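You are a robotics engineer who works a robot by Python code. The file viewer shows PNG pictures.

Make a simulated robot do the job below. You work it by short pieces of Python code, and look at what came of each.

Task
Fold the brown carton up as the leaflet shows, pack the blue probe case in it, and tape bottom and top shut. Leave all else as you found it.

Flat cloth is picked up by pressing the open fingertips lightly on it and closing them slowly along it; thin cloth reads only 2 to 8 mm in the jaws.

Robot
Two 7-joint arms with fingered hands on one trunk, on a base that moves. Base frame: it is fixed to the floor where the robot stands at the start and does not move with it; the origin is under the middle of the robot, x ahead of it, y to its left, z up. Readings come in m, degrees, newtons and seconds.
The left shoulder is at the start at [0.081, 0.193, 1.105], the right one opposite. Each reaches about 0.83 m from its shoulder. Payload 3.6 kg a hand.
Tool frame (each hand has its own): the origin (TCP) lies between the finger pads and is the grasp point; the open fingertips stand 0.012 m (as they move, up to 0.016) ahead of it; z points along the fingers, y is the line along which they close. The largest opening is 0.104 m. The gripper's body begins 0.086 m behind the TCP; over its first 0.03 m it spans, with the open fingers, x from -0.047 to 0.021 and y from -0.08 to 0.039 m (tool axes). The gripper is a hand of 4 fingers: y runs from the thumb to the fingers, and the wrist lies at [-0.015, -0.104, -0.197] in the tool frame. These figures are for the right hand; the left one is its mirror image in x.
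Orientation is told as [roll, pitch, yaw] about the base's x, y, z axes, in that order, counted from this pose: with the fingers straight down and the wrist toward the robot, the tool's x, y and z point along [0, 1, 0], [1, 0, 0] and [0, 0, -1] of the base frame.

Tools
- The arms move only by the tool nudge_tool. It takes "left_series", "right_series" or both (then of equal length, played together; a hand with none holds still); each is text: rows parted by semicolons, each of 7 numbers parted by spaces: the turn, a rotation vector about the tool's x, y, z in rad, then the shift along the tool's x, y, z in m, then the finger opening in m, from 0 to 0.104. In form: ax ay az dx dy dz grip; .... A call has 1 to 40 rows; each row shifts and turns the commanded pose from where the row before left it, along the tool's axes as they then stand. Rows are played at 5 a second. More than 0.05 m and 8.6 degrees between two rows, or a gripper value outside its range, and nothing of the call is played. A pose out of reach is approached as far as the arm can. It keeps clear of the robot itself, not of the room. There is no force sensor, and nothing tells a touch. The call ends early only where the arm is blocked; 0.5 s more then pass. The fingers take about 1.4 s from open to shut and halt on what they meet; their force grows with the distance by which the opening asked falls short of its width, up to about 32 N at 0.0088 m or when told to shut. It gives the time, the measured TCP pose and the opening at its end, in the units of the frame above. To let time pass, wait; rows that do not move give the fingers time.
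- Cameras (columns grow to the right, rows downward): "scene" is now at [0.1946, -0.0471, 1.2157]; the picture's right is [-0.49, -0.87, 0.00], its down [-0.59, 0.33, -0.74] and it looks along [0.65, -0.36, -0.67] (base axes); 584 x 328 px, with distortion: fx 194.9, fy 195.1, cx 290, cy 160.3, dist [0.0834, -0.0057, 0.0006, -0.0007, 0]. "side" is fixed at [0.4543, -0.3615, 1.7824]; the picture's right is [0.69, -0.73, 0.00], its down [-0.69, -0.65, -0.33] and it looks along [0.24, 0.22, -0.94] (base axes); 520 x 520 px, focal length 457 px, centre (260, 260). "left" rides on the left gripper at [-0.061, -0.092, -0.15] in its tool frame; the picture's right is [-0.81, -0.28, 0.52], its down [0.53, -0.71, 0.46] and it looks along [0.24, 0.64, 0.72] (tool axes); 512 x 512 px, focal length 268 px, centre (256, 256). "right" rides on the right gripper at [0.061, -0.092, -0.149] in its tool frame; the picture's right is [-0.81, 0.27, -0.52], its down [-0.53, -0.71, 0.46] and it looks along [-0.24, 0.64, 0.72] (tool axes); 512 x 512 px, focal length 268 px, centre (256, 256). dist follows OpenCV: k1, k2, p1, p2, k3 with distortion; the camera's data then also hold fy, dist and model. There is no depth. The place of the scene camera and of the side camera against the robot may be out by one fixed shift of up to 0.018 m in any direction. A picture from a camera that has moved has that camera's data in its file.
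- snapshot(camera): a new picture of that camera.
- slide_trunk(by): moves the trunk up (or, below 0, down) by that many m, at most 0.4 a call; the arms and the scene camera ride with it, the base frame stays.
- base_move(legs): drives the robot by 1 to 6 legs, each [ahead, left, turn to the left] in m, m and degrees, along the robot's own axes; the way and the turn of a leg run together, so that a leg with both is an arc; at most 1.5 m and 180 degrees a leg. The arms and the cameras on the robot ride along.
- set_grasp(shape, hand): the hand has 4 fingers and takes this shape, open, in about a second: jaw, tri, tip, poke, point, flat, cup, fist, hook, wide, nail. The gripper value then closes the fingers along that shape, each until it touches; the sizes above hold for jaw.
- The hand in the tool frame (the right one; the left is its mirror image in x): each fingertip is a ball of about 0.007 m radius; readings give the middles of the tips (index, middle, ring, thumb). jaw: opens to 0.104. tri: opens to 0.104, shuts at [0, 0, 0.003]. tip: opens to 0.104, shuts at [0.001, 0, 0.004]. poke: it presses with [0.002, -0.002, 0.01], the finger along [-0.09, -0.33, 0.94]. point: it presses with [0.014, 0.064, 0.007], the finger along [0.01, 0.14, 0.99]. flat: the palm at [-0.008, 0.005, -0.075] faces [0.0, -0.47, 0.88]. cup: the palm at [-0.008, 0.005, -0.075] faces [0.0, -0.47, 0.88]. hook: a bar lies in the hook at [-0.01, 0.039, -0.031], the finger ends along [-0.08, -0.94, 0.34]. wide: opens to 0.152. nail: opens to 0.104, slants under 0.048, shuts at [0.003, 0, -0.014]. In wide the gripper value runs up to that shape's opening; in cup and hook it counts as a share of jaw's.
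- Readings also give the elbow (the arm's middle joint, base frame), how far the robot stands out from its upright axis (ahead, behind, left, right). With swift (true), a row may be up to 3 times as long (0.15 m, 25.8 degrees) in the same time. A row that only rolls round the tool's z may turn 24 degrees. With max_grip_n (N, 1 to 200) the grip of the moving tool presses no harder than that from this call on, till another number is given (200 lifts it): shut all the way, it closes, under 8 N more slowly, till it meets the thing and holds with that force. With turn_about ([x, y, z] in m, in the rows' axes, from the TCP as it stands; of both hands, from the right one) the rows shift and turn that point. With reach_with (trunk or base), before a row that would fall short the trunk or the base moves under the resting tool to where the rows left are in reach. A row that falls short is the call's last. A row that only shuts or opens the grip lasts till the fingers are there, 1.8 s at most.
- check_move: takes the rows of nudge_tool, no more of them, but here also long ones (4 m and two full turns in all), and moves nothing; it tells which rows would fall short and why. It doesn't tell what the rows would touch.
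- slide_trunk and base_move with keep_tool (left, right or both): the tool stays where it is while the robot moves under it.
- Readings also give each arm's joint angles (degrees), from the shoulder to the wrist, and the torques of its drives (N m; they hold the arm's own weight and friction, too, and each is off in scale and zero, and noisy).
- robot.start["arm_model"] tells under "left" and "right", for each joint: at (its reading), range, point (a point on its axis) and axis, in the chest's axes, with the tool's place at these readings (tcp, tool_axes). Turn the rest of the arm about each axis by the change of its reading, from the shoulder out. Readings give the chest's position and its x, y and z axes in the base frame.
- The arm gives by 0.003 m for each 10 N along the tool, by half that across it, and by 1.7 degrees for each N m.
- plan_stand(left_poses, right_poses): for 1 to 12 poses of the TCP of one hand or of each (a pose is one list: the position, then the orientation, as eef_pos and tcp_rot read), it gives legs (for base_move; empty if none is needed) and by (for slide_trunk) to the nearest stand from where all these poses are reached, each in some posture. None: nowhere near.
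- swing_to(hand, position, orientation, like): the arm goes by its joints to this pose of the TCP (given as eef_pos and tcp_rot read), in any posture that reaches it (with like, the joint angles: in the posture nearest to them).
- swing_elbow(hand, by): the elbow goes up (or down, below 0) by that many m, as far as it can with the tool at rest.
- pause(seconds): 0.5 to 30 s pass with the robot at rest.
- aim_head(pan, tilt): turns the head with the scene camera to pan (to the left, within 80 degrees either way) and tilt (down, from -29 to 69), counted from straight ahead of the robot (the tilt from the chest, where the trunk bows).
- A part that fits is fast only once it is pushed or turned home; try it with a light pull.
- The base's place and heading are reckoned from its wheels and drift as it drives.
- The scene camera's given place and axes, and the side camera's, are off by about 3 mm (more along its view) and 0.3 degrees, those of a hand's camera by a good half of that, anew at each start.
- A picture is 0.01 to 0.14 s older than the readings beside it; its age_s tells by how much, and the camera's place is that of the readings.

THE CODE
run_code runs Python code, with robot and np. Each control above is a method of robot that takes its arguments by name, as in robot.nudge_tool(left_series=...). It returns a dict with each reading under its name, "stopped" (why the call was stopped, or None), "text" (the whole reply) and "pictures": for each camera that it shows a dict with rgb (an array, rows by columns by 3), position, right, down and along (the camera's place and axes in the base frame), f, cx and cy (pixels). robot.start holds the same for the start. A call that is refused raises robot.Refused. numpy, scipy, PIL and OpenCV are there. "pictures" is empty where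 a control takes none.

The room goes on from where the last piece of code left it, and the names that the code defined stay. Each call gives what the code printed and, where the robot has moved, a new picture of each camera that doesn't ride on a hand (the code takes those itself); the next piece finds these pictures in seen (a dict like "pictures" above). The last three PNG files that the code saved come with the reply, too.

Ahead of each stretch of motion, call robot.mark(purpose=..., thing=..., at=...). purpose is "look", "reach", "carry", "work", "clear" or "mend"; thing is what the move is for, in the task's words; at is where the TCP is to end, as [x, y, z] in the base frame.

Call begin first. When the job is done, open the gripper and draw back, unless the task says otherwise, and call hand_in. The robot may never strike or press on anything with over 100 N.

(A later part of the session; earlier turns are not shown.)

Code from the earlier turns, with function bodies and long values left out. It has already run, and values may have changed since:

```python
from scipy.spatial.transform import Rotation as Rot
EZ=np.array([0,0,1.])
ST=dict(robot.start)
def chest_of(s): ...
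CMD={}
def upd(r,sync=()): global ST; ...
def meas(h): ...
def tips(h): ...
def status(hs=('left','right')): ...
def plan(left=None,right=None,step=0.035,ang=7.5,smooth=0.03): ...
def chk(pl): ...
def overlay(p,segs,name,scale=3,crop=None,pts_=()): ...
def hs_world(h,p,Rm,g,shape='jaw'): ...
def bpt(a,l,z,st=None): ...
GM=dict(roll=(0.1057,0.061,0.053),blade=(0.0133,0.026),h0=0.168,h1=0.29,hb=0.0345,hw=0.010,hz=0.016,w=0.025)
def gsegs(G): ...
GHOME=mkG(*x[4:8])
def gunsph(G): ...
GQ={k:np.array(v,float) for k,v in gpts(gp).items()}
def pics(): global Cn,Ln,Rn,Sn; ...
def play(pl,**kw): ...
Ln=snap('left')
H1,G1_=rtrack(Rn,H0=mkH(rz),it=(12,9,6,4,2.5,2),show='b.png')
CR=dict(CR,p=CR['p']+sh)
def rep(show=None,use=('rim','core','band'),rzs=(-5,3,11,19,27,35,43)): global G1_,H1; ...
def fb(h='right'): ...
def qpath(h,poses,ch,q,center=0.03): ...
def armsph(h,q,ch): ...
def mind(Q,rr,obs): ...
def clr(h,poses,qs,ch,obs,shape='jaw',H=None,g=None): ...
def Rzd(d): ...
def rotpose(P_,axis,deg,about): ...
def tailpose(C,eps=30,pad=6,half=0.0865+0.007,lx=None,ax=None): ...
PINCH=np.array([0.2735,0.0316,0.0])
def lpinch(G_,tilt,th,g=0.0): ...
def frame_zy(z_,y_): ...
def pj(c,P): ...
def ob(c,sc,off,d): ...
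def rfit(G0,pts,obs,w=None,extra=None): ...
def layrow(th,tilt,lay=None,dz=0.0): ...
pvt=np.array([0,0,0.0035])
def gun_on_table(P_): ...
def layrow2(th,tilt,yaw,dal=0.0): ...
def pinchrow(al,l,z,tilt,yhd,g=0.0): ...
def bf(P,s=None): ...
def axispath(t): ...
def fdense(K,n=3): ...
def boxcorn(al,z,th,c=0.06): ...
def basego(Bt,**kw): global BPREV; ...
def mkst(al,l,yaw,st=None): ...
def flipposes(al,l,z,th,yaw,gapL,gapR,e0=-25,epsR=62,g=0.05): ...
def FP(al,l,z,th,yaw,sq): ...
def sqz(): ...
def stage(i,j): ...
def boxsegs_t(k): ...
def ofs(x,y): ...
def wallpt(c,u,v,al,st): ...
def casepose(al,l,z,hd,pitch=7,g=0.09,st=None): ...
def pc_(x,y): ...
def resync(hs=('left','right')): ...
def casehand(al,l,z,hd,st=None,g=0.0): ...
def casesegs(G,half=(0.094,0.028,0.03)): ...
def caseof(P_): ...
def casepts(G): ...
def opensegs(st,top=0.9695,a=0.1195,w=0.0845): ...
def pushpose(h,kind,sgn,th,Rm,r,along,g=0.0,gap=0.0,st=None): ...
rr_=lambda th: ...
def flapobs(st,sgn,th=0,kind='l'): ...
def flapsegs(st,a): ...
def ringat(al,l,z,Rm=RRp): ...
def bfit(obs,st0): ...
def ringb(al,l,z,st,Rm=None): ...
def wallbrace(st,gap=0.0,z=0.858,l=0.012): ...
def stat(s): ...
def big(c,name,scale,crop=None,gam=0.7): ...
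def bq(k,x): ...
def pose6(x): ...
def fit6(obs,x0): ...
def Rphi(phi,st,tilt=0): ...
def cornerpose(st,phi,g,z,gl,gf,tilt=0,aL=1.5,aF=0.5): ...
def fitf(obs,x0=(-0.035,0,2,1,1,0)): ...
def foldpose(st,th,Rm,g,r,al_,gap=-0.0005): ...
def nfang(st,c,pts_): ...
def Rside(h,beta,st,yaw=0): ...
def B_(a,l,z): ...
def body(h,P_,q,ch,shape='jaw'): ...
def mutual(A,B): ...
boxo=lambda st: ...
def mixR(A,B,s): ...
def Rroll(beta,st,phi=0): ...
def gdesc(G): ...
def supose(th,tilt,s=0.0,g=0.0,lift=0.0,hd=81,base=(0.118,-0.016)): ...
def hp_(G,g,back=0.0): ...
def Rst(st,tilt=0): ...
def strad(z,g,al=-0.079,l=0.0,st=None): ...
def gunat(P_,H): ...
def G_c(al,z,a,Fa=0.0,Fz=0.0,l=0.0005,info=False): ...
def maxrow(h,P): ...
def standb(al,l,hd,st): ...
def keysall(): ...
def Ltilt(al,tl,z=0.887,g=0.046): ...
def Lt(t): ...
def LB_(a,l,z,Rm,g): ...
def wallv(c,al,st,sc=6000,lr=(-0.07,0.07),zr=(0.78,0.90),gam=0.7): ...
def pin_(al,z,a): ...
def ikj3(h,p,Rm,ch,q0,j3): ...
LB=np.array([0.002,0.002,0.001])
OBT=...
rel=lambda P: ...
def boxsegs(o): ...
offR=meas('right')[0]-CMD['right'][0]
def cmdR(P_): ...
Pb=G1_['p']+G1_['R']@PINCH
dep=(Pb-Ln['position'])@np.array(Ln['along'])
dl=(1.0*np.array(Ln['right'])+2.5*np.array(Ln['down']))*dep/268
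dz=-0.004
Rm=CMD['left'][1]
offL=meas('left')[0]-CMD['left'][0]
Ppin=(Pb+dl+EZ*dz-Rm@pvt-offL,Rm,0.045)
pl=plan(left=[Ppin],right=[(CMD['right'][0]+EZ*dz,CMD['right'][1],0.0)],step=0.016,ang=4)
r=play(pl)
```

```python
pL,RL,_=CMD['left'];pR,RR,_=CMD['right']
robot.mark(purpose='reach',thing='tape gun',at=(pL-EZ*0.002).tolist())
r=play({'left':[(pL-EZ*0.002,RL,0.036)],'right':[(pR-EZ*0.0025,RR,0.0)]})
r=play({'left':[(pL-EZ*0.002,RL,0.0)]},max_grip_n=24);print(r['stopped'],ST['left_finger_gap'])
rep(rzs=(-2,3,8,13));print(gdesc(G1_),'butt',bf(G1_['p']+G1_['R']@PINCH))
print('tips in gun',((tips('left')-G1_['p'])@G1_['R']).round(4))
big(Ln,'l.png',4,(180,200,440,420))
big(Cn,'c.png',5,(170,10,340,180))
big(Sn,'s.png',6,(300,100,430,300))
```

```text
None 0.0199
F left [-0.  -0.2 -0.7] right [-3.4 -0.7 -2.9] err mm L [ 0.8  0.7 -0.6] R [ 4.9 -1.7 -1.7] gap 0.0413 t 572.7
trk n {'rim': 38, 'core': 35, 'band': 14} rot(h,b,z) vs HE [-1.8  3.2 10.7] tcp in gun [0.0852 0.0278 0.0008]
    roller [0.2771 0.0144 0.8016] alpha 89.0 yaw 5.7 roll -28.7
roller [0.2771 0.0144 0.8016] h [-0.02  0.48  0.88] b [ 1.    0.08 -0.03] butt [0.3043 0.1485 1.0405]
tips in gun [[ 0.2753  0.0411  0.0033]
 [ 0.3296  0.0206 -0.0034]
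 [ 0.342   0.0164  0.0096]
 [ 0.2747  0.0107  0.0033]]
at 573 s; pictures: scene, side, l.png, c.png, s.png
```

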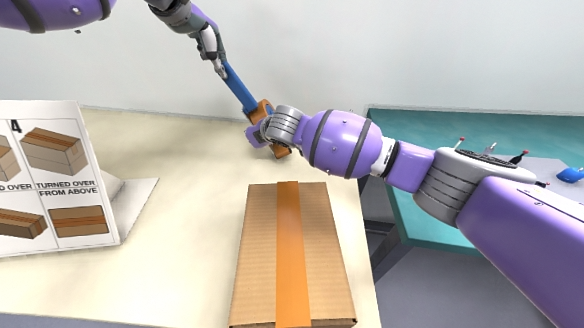

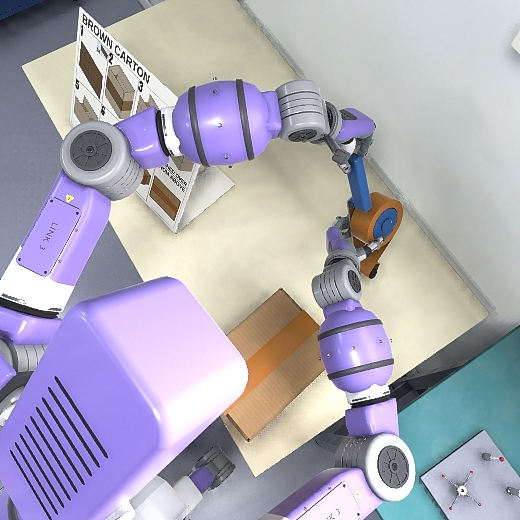

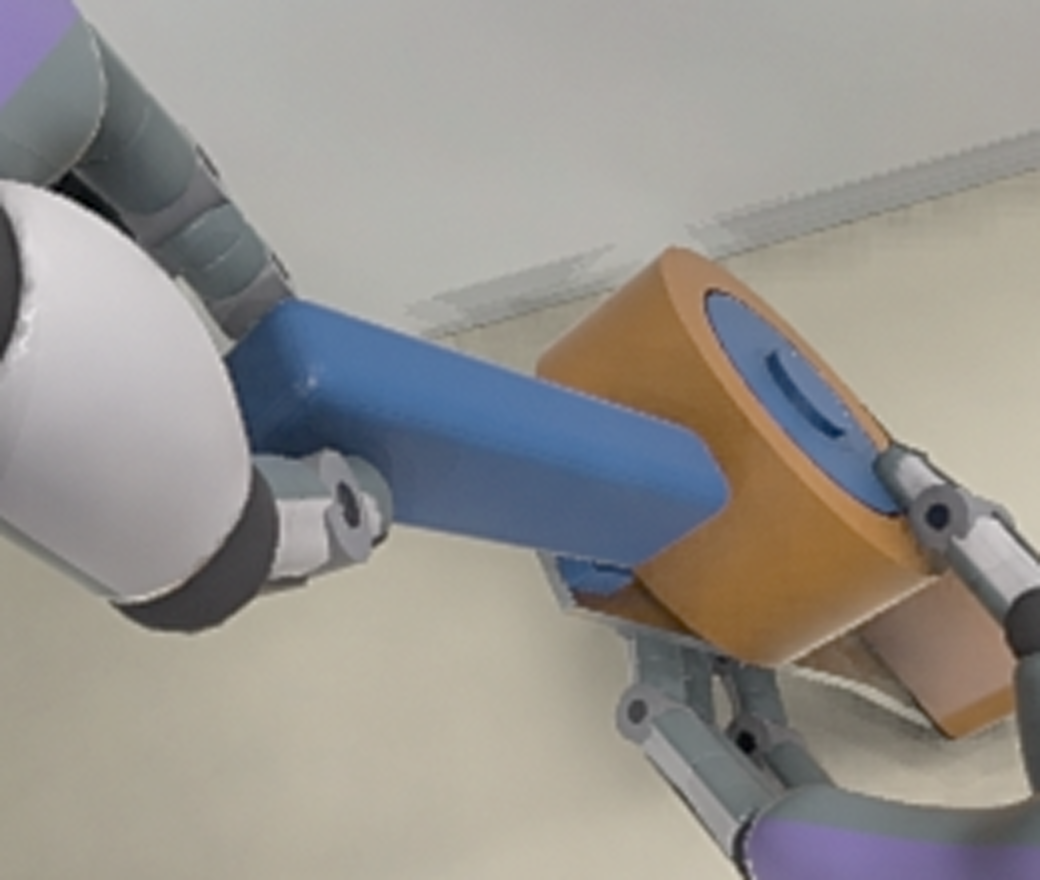

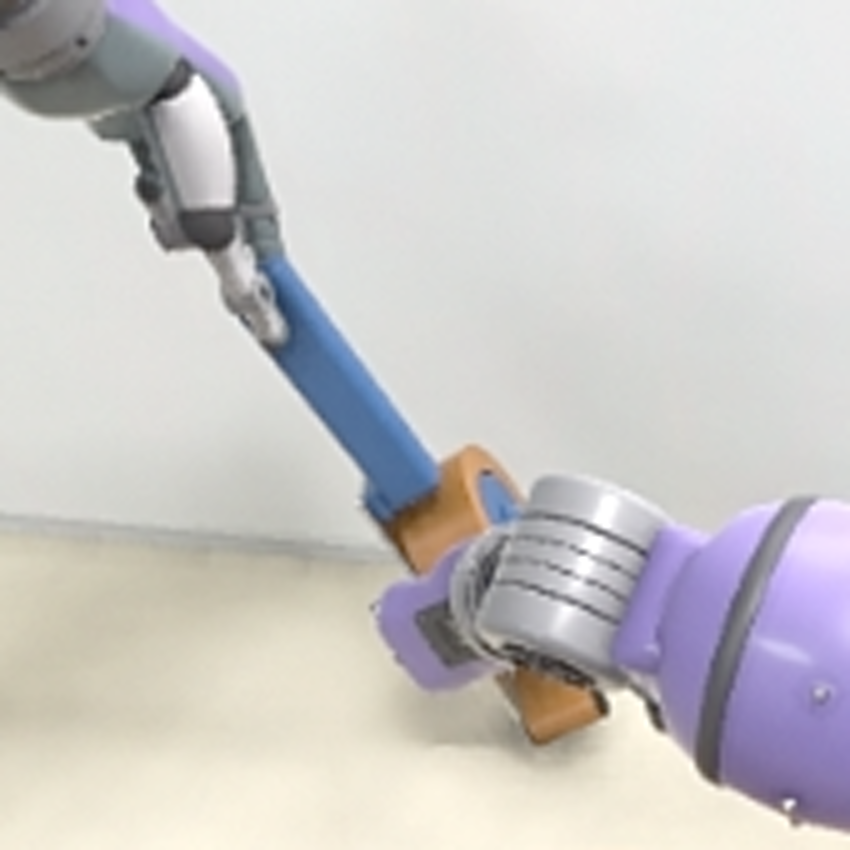

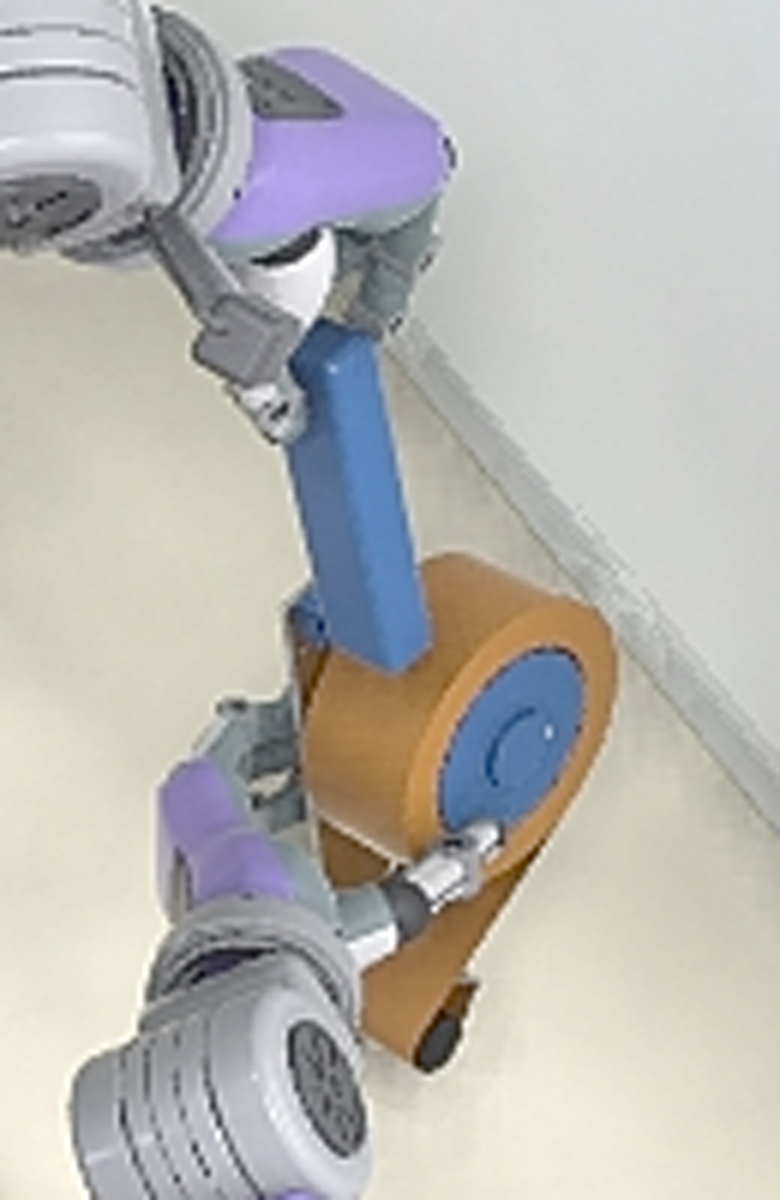

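```python
r=robot.pause(seconds=0.5);upd(r);print(ST['left_finger_gap'],ST['left_fingertips'],ST['left_shape'])
print(r['text'][:1500])
```

```text
0.0192 [[-0.0003, 0.0158, 0.0024], [0.0076, -0.0028, -0.0565], [0.0251, -0.0057, -0.0638], [-0.0004, -0.0146, 0.0019]] tip
t: 573.2
left_eef_pos: [0.8927, -0.1905, 1.0423]
left_tcp_rot: [-12.0, -0.2, -4.2]
left_finger_gap: 0.0192
left_shape: tip
left_fingertips: [[-0.0003, 0.0158, 0.0024], [0.0076, -0.0028, -0.0565], [0.0251, -0.0057, -0.0638], [-0.0004, -0.0146, 0.0019]]
left_joint angles: [132.4, 26.1, -95.3, 64.1, 85.4, -58.6, 42.7]
left_joint torques: [18.42, -0.15, 5.58, 0.31, -0.06, 0.58, 0.08]
left_elbow: [0.5495, 0.0336, 1.2021]
right_eef_pos: [0.8827, -0.2843, 0.875]
right_tcp_rot: [-67.9, 32.0, 88.1]
right_finger_gap: 0.0413
right_shape: jaw
right_fingertips: [[0.0062, 0.0324, 0.004], [-0.0115, 0.0318, 0.0034], [-0.0263, 0.0322, 0.0007], [-0.0002, -0.0307, 0.0033]]
right_joint angles: [92.6, 20.5, -74.2, 82.4, 26.9, -47.9, -59.1]
right_joint torques: [21.09, -0.27, 10.66, 2.87, -1.22, 1.07, -0.04]
right_elbow: [0.5232, -0.5443, 1.0075]
trunk travel left (down, up): [-0.374, 0.162]
robot x, y, heading: [0.1846, -0.2596, -1.3]
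stands out: [0.752, 0.266, 0.373, 0.348]
chest position: [0.2412, -0.2623, 1.1513]
chest axes: [[0.8652, -0.0216, -0.5009], [0.0249, 0.9997, 0.0], [0.5008, -0.0125, 0.8655]]
head pan, tilt: [-6.1, 45.0]
at 573 s; pictures: scene, side
```

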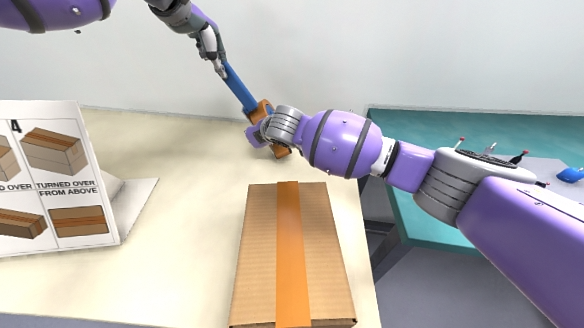

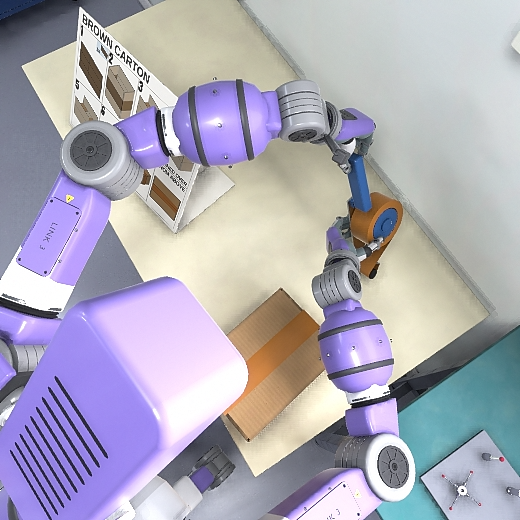

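```python
pR,RR,_=CMD['right']
robot.mark(purpose='clear',thing='tape gun',at=pR.tolist())
Gh=dict(G1_);Hh=dict(H1)
r=play({'right':[(pR,RR,0.085)]});print(r['stopped'],ST['left_finger_gap'],ST['right_finger_gap'])
pics();print(fb('left'),fb('right'))
overlay(Ln,gsegs(Gh),'l.png',4,(180,200,460,440))
overlay(Rn,gsegs(Gh),'r.png',2)
big(Sn,'s.png',6,(300,100,430,300))
```

```text
None 0.0185 0.0878
[-0.7 -1.2 -2.9] [-2.2  0.8  0.2]
at 575 s; pictures: scene, side, l.png, r.png, s.png
```

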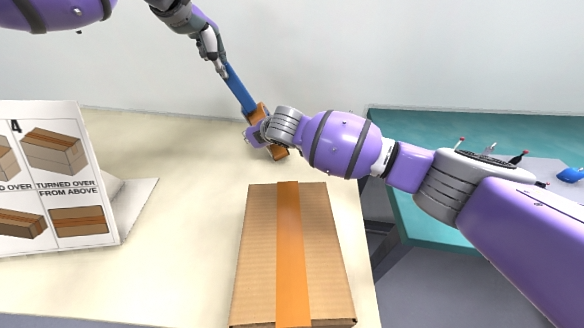

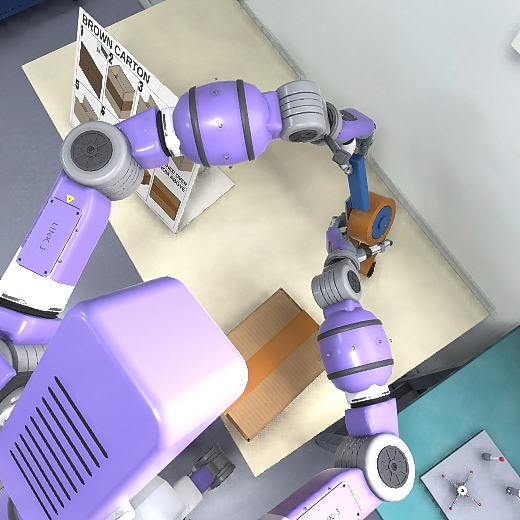

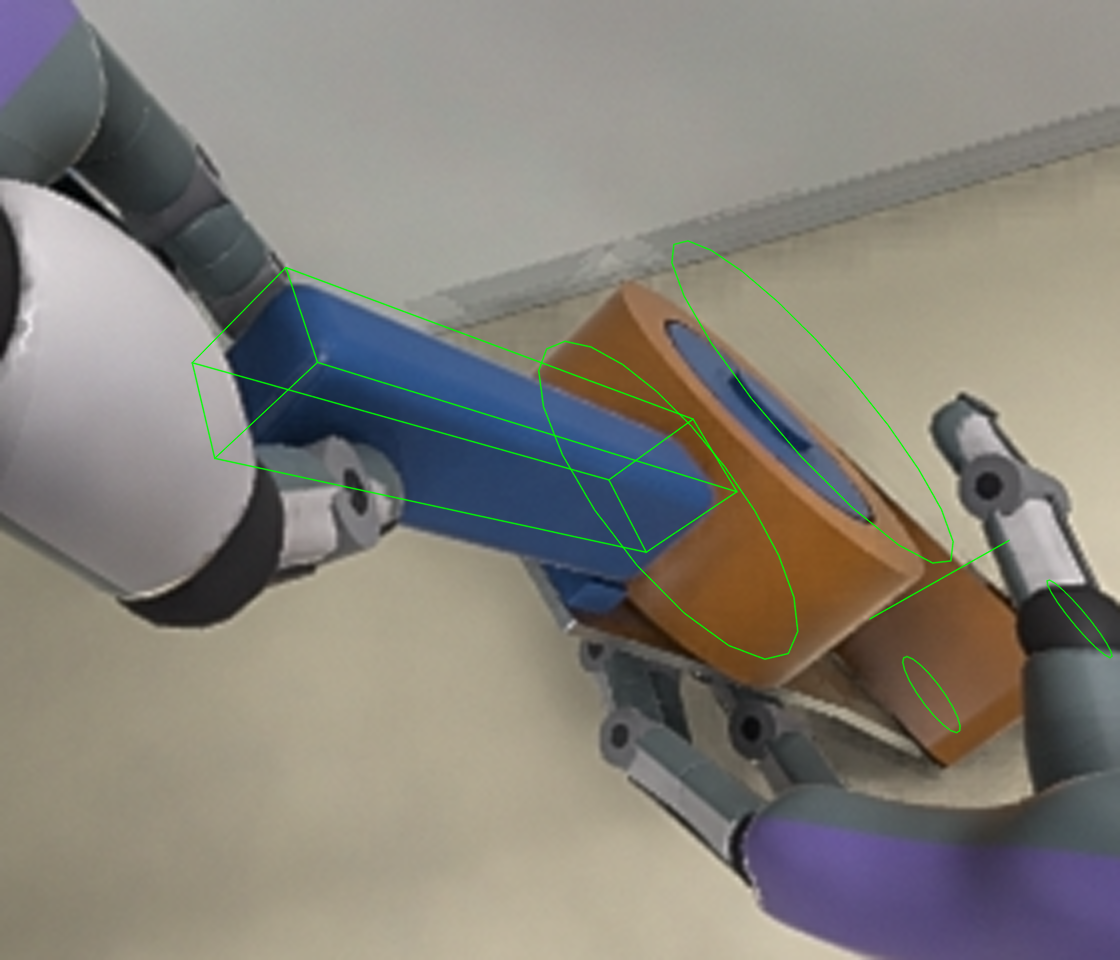

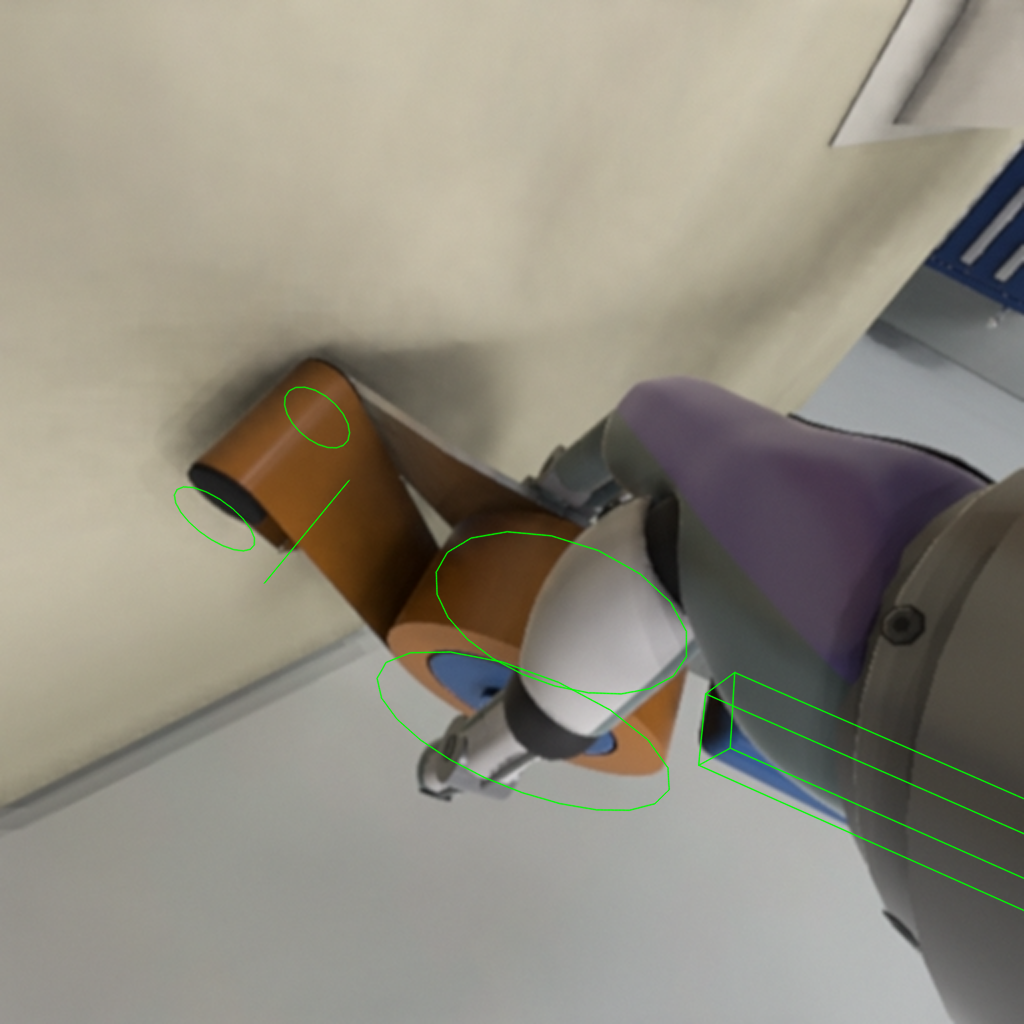

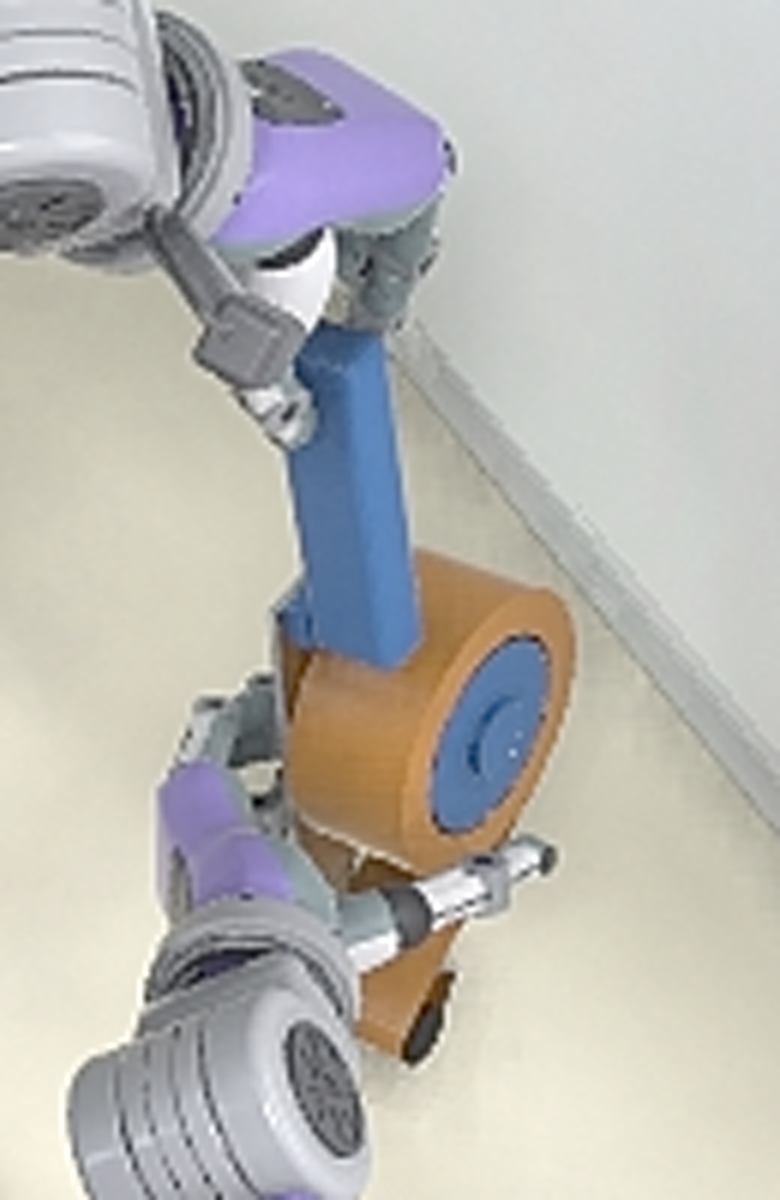

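```python
o=ob(Rn,2,(0,0),{'ro_t':(228,493),'bl_t':(288,550)})+ob(Ln,4,(180,200),{'hub':(772,410),'he_tf':(300,283),'he_tn':(315,358),'hs_tn':(716,497),'hs_bn':(628,582)})+ob(Sn,6,(300,100),{'hub':(500,735),'ro_t':(424,1030),'he_tn':(345,367),'he_tf':(385,328),'hs_tn':(388,672)})
G2=rfit(Gh,GQ,o);print(gdesc(G2),(Gh['R'].T@Rot.from_matrix(G2['R']@Gh['R'].T).as_rotvec()*57.3).round(1))
print('left tips in gun',((tips('left')-G2['p'])@G2['R']).round(4))
print('right tips in gun',((tips('right')-G2['p'])@G2['R']).round(4))
print('lowest',min((G2['p']+G2['R']@np.array(x))[2] for x in [(-0.0122,0,0.0255),(-0.005,0,0.0275),(-0.0122,0,-0.0255)]))
mR=meas('right'); print('tool z in gun',(G2['R'].T@mR[1][:,2]).round(2),'y',(G2['R'].T@mR[1][:,1]).round(2), 'tool z in CR',(CR['R'].T@mR[1][:,2]).round(2))
overlay(Ln,gsegs(G2),'l.png',4,(180,200,460,440))
overlay(Rn,gsegs(G2),'r.png',2)
```

```text
res [0.7, 0.8, -3.4, -1.2, 0.2, -0.7, -4.6, -1.0, 2.0, -0.2, -0.7, 1.6, 1.2, -1.5, -1.2, 0.1, -0.2, -0.2, -1.8, 0.2, -2.3, 0.0, -1.3, -0.2]
roller [0.2755 0.0226 0.793 ] h [-0.    0.44  0.9 ] b [ 0.97  0.22 -0.11] [9.  2.5 0.4]
left tips in gun [[ 0.2777  0.0409 -0.0025]
 [ 0.339   0.0178 -0.0072]
 [ 0.3493  0.0182  0.0091]
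 [ 0.2771  0.0115  0.    ]]
right tips in gun [[ 0.0767  0.0357  0.0371]
 [ 0.0932  0.0407  0.0391]
 [ 0.111   0.0424  0.0406]
 [ 0.0937  0.0222 -0.0615]]
lowest 0.7711356379138562
tool z in gun [-0.32  0.94 -0.16] y [-0.1   0.13  0.99] tool z in CR [ 0.95 -0.08 -0.31]
at 575 s; pictures: l.png, r.png
```

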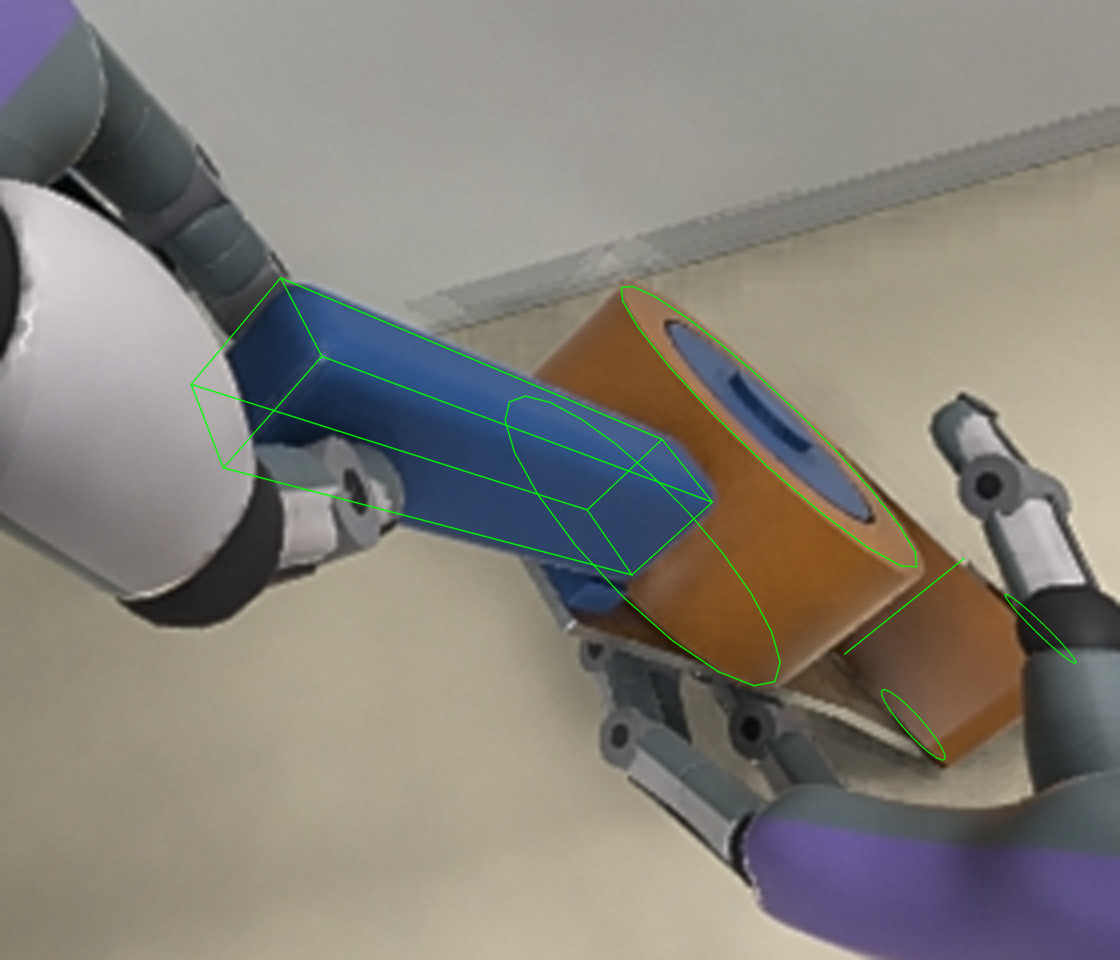

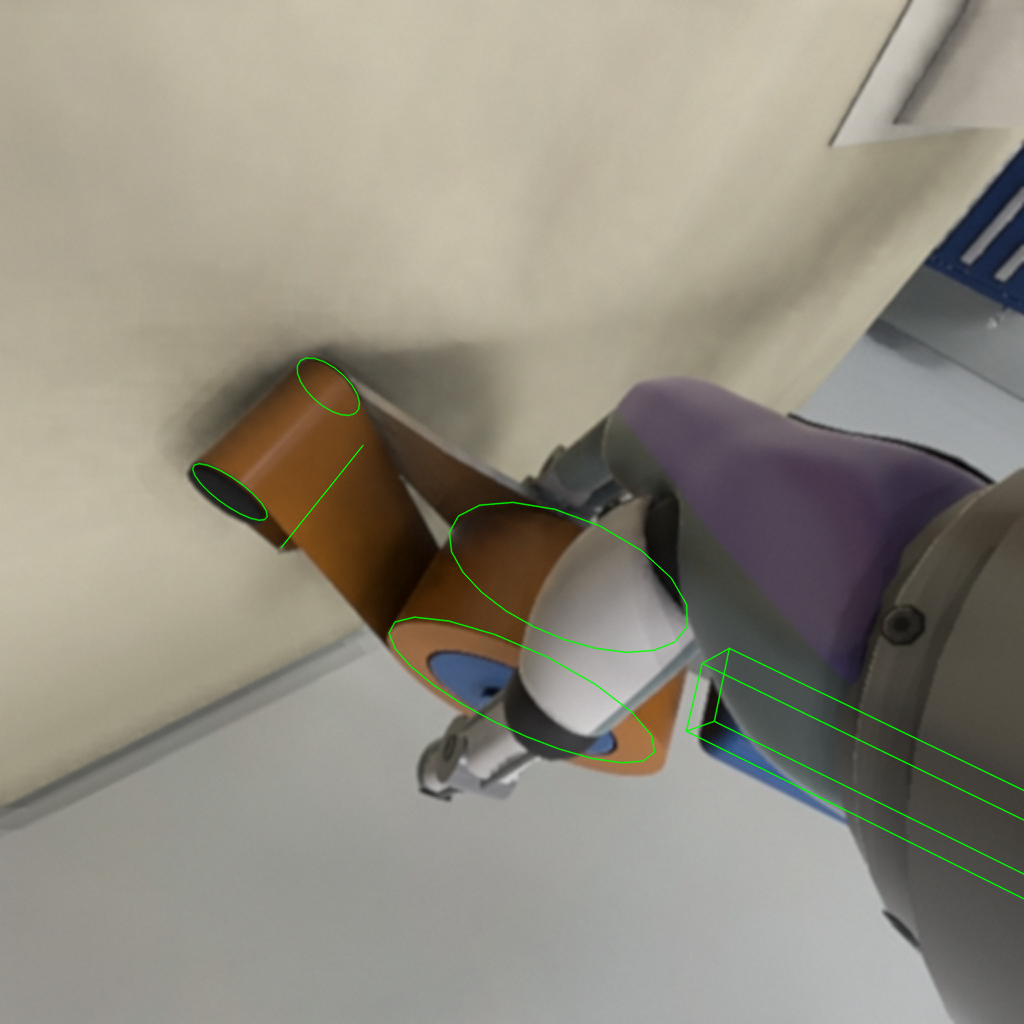

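```python
pR,RR,_=CMD['right'];offR=meas('right')[0]-pR
zt=RR[:,2]
w1=(pR-zt*0.04+G2['R'][:,2]*0.003,RR,0.095)
w2=(pR-zt*0.085+G2['R'][:,2]*0.003+EZ*0.012,RR,0.1)
w3=(bpt(0.13,-0.02,1.02,CR),RR,0.1)
pl=plan(right=[w1,w2,w3],step=0.025,smooth=0.015)
Dm=[(P_[0]+offR,P_[1],P_[2]) for P_ in pl['right']]
ch=chest_of(ST)
qs=qpath('right',Dm,ch,np.array(ST['right_joint angles']),center=0.0)
for P_,q in zip(Dm,qs):
    A=hs_world('right',*P_,'jaw')
    print(bf(P_[0]),np.round(q[0]),round(q[2],1),'gun',round(mutual(A,gunsph(G2)),3),mind(*A,{'box':OBT['box']}),mind(*armsph('right',q[0],ch),{k:OBT[k] for k in('box','teal')}))
chk(pl)
```

```text
[0.2817 0.0617 0.8813] [ 91.  22. -74.  89.  24. -52. -56.] 44.8 gun 0.007 {'box': 0.036} {'box': 0.069, 'teal': 0.065}
[0.2605 0.0644 0.8894] [ 91.  23. -74.  94.  22. -56. -54.] 45.7 gun 0.019 {'box': 0.034} {'box': 0.068, 'teal': 0.063}
[0.2407 0.0661 0.901 ] [ 91.  23. -73.  99.  22. -60. -52.] 44.5 gun 0.035 {'box': 0.045} {'box': 0.074, 'teal': 0.063}
[0.2221 0.0646 0.9141] [ 91.  24. -73. 105.  21. -64. -50.] 39.4 gun 0.052 {'box': 0.05} {'box': 0.085, 'teal': 0.065}
[0.2087 0.0535 0.9289] [ 92.  27. -72. 110.  23. -67. -50.] 34.2 gun 0.064 {'box': 0.052} {'box': 0.099, 'teal': 0.07}
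[0.1964 0.041  0.9438] [ 92.  29. -71. 115.  24. -70. -49.] 29.4 gun 0.078 {'box': 0.06} {'box': 0.113, 'teal': 0.076}
[0.1841 0.0285 0.9586] [ 93.  32. -70. 119.  26. -73. -49.] 24.8 gun 0.095 {'box': 0.068} {'box': 0.127, 'teal': 0.082}
[0.1719 0.016  0.9735] [ 94.  34. -69. 124.  28. -75. -48.] 20.4 gun 0.113 {'box': 0.072} {'box': 0.142, 'teal': 0.089}
[0.1596 0.0034 0.9883] [ 95.  36. -68. 128.  30. -78. -48.] 16.3 gun 0.13 {'box': 0.079} {'box': 0.157, 'teal': 0.096}
[ 0.1473 -0.0091  1.0032] [ 96.  38. -66. 132.  33. -80. -47.] 12.4 gun 0.149 {'box': 0.088} {'box': 0.172, 'teal': 0.104}
[ 0.135  -0.0216  1.0181] [ 97.  40. -64. 135.  36. -82. -47.] 8.8 gun 0.168 {'box': 0.097} {'box': 0.187, 'teal': 0.113}
check 11 rows: every row is in reach
right fingertips at the last pose, as now bent (base frame): [[0.707, -0.297, 0.987], [0.712, -0.289, 1.001], [0.715, -0.279, 1.015], [0.704, -0.379, 1.046]]
at 575 s; pictures: scene, side
```

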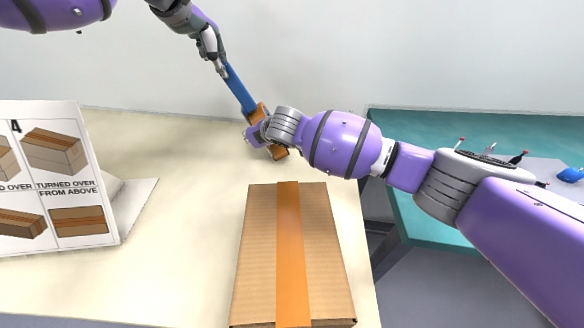

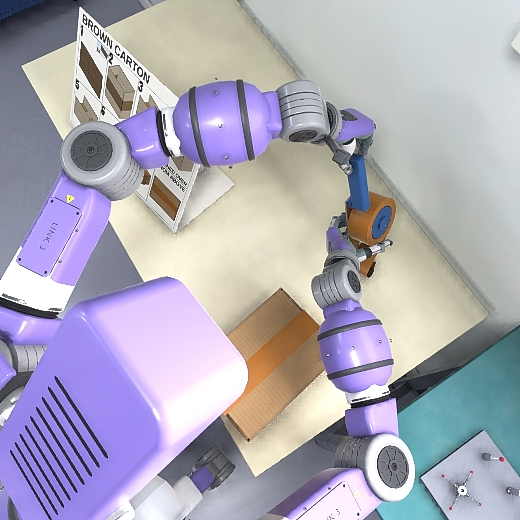

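```python
w3=(bpt(0.16,-0.09,1.05,CR),RR,0.1)
pl=plan(right=[w1,w2,w3],step=0.027,smooth=0.015)
Dm=[(P_[0]+offR,P_[1],P_[2]) for P_ in pl['right']]
qs=qpath('right',Dm,ch,np.array(ST['right_joint angles']),center=0.0)
c_=clr('right',Dm,qs,ch,OBT);print(c_,np.round(qs[-1][0]),qs[-1][2])
if min(v[0] for v in c_.values())>0.025 and qs[-1][2]>5:
    robot.mark(purpose='clear',thing='tape gun',at=w3[0].tolist())
    r=play(pl);print(r['stopped'],ST['left_finger_gap'],ST['right_finger_gap'])
pics();print(fb('left'),fb('right'))
overlay(Ln,gsegs(G2),'l.png',4,(180,200,460,440))
overlay(Cn,gsegs(G2),'c.png',5,(170,10,340,180))
overlay(Sn,gsegs(G2),'s.png',6,(300,100,430,300))
```

```text
{('hand', 'box'): (0.035, 0)} [100.  55. -59. 134.  49. -72. -55.] 10.401193933789983
None 0.0181 0.0967
[ 0.1  0.  -1.6] [ 0.1  1.  -0.7]
at 578 s; pictures: scene, side, l.png, c.png, s.png
```

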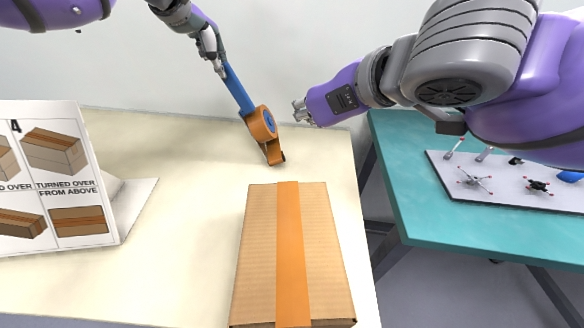

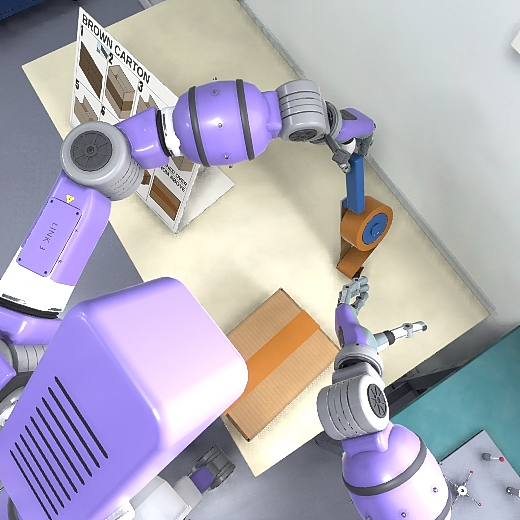

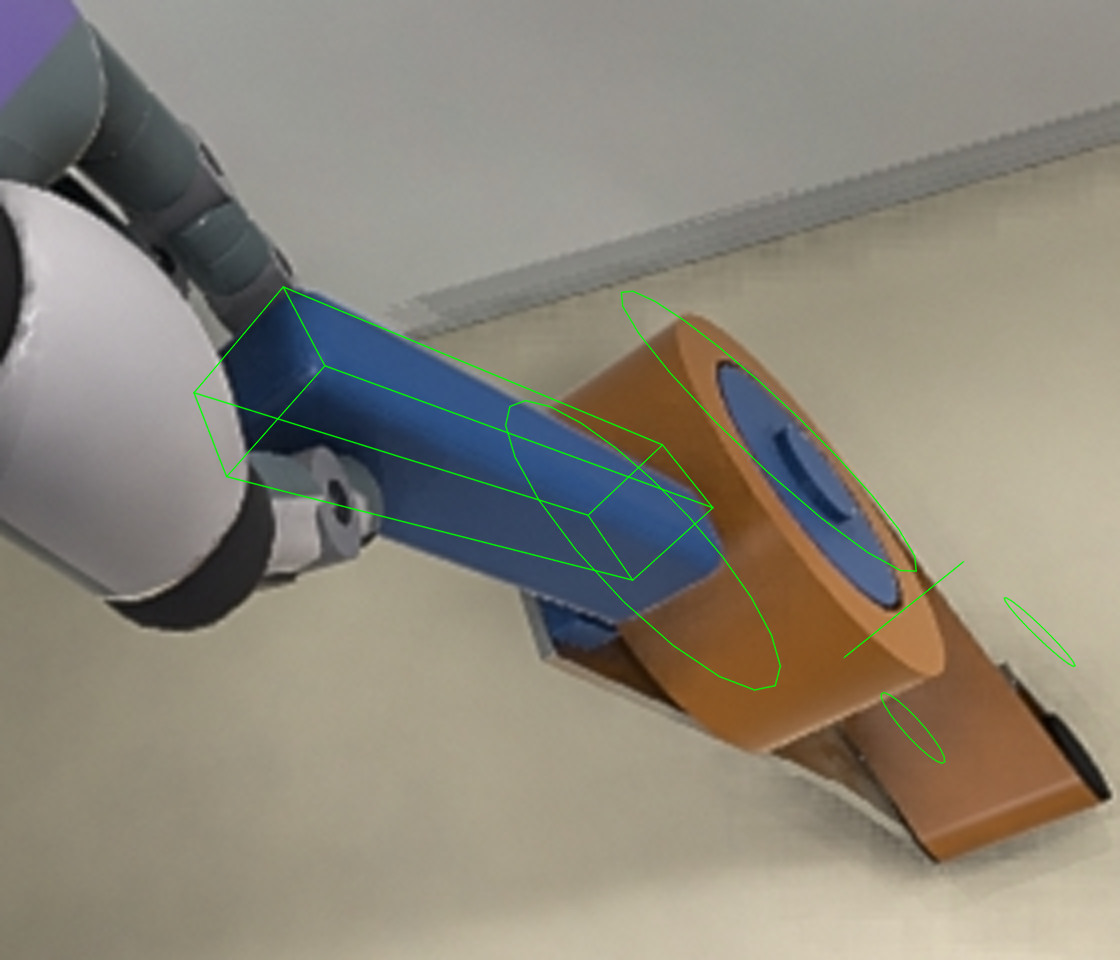

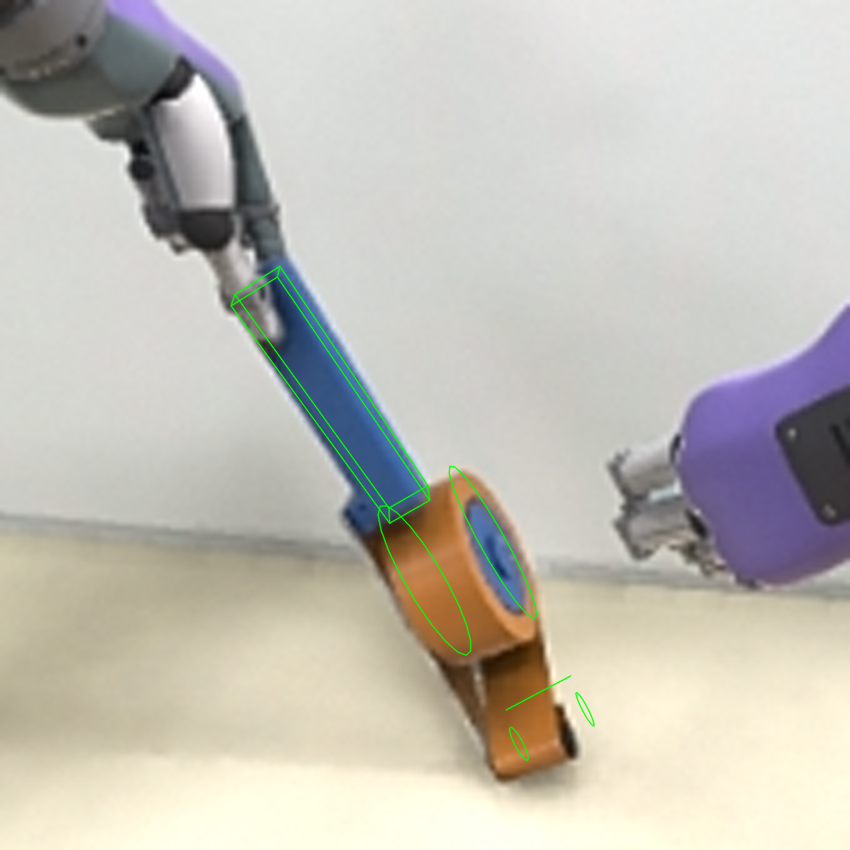

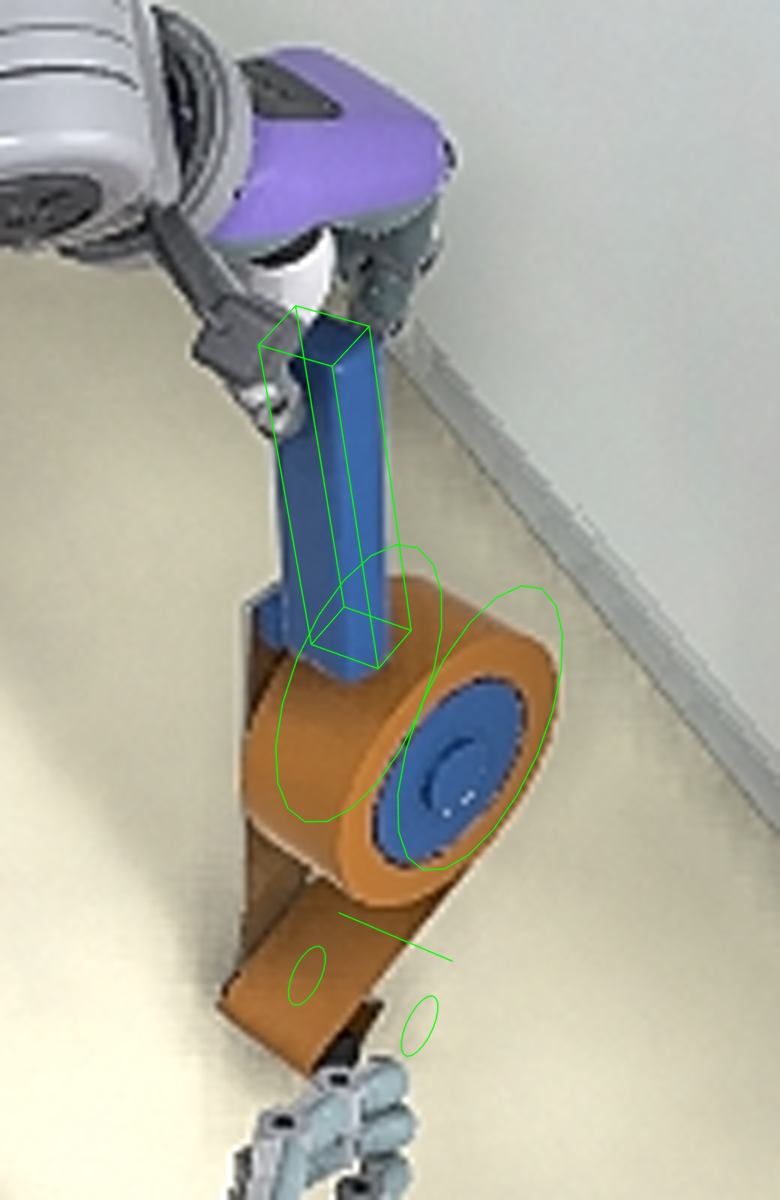

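```python
o=ob(Ln,4,(180,200),{'hub':(817,474),'he_tf':(295,289),'he_tn':(312,372),'hs_tn':(722,566),'hs_bn':(622,622),'ro_t':(1078,757),'rf_b':(936,862),'rf_t':(1100,800)})\
 +ob(Sn,6,(300,100),{'hub':(460,777),'he_tn':(338,368),'he_tf':(380,330),'hs_tn':(352,683),'rf_b':(219,1003),'bl_t':(382,1003)})\
 +ob(Cn,5,(170,10),{'hub':(500,557),'ro_t':(570,740),'rf_b':(500,779)})
def onT(G): return [(min((G['p']+G['R']@np.array(x))[2] for x in [(-0.0122,0,0.0255),(-0.005,0,0.0275)])-0.780)*500]
G3=rfit(G2,GQ,o,extra=onT);print(gdesc(G3),(Gh['R'].T@Rot.from_matrix(G3['R']@Gh['R'].T).as_rotvec()*57.3).round(1),onT(G3))
print('left tips in gun',((tips('left')-G3['p'])@G3['R']).round(4))
mL=meas('left');print('left axes in gun\n',(G3['R'].T@mL[1]).round(2))
overlay(Ln,gsegs(G3),'l.png',4,(180,200,460,440))
overlay(Cn,gsegs(G3)+gsegs(GHOME),'c.png',5,(150,10,340,180))
overlay(Sn,gsegs(G3)+gsegs(GHOME),'s.png',5,(250,100,430,300))
```

```text
res [1.0, 0.1, -0.4, -2.4, 0.0, -0.3, 0.2, 0.8, 1.0, -0.1, -1.4, -0.6, 0.1, -0.4, 1.0, -0.4, -1.1, -0.4, -1.6, -0.9, -0.7, 0.2, -1.8, -0.1, -0.1, 0.7, -0.1, -0.9, 0.3, 0.5, -0.7, 0.6, -0.8, 0.9, -3.3]
roller [0.2474 0.0352 0.795 ] h [0.1  0.42 0.9 ] b [ 0.99  0.   -0.11] [-2.1  4.   6.1] [np.float64(-3.344495211278775)]
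left tips in gun [[ 0.2749  0.0405  0.0005]
 [ 0.3347  0.0133 -0.0063]
 [ 0.3444  0.0097  0.0099]
 [ 0.2733  0.0108  0.0009]]
left axes in gun
 [[ 0.22  0.13 -0.97]
 [-0.07  0.99  0.12]
 [ 0.97  0.04  0.23]]
at 578 s; pictures: l.png, c.png, s.png
```

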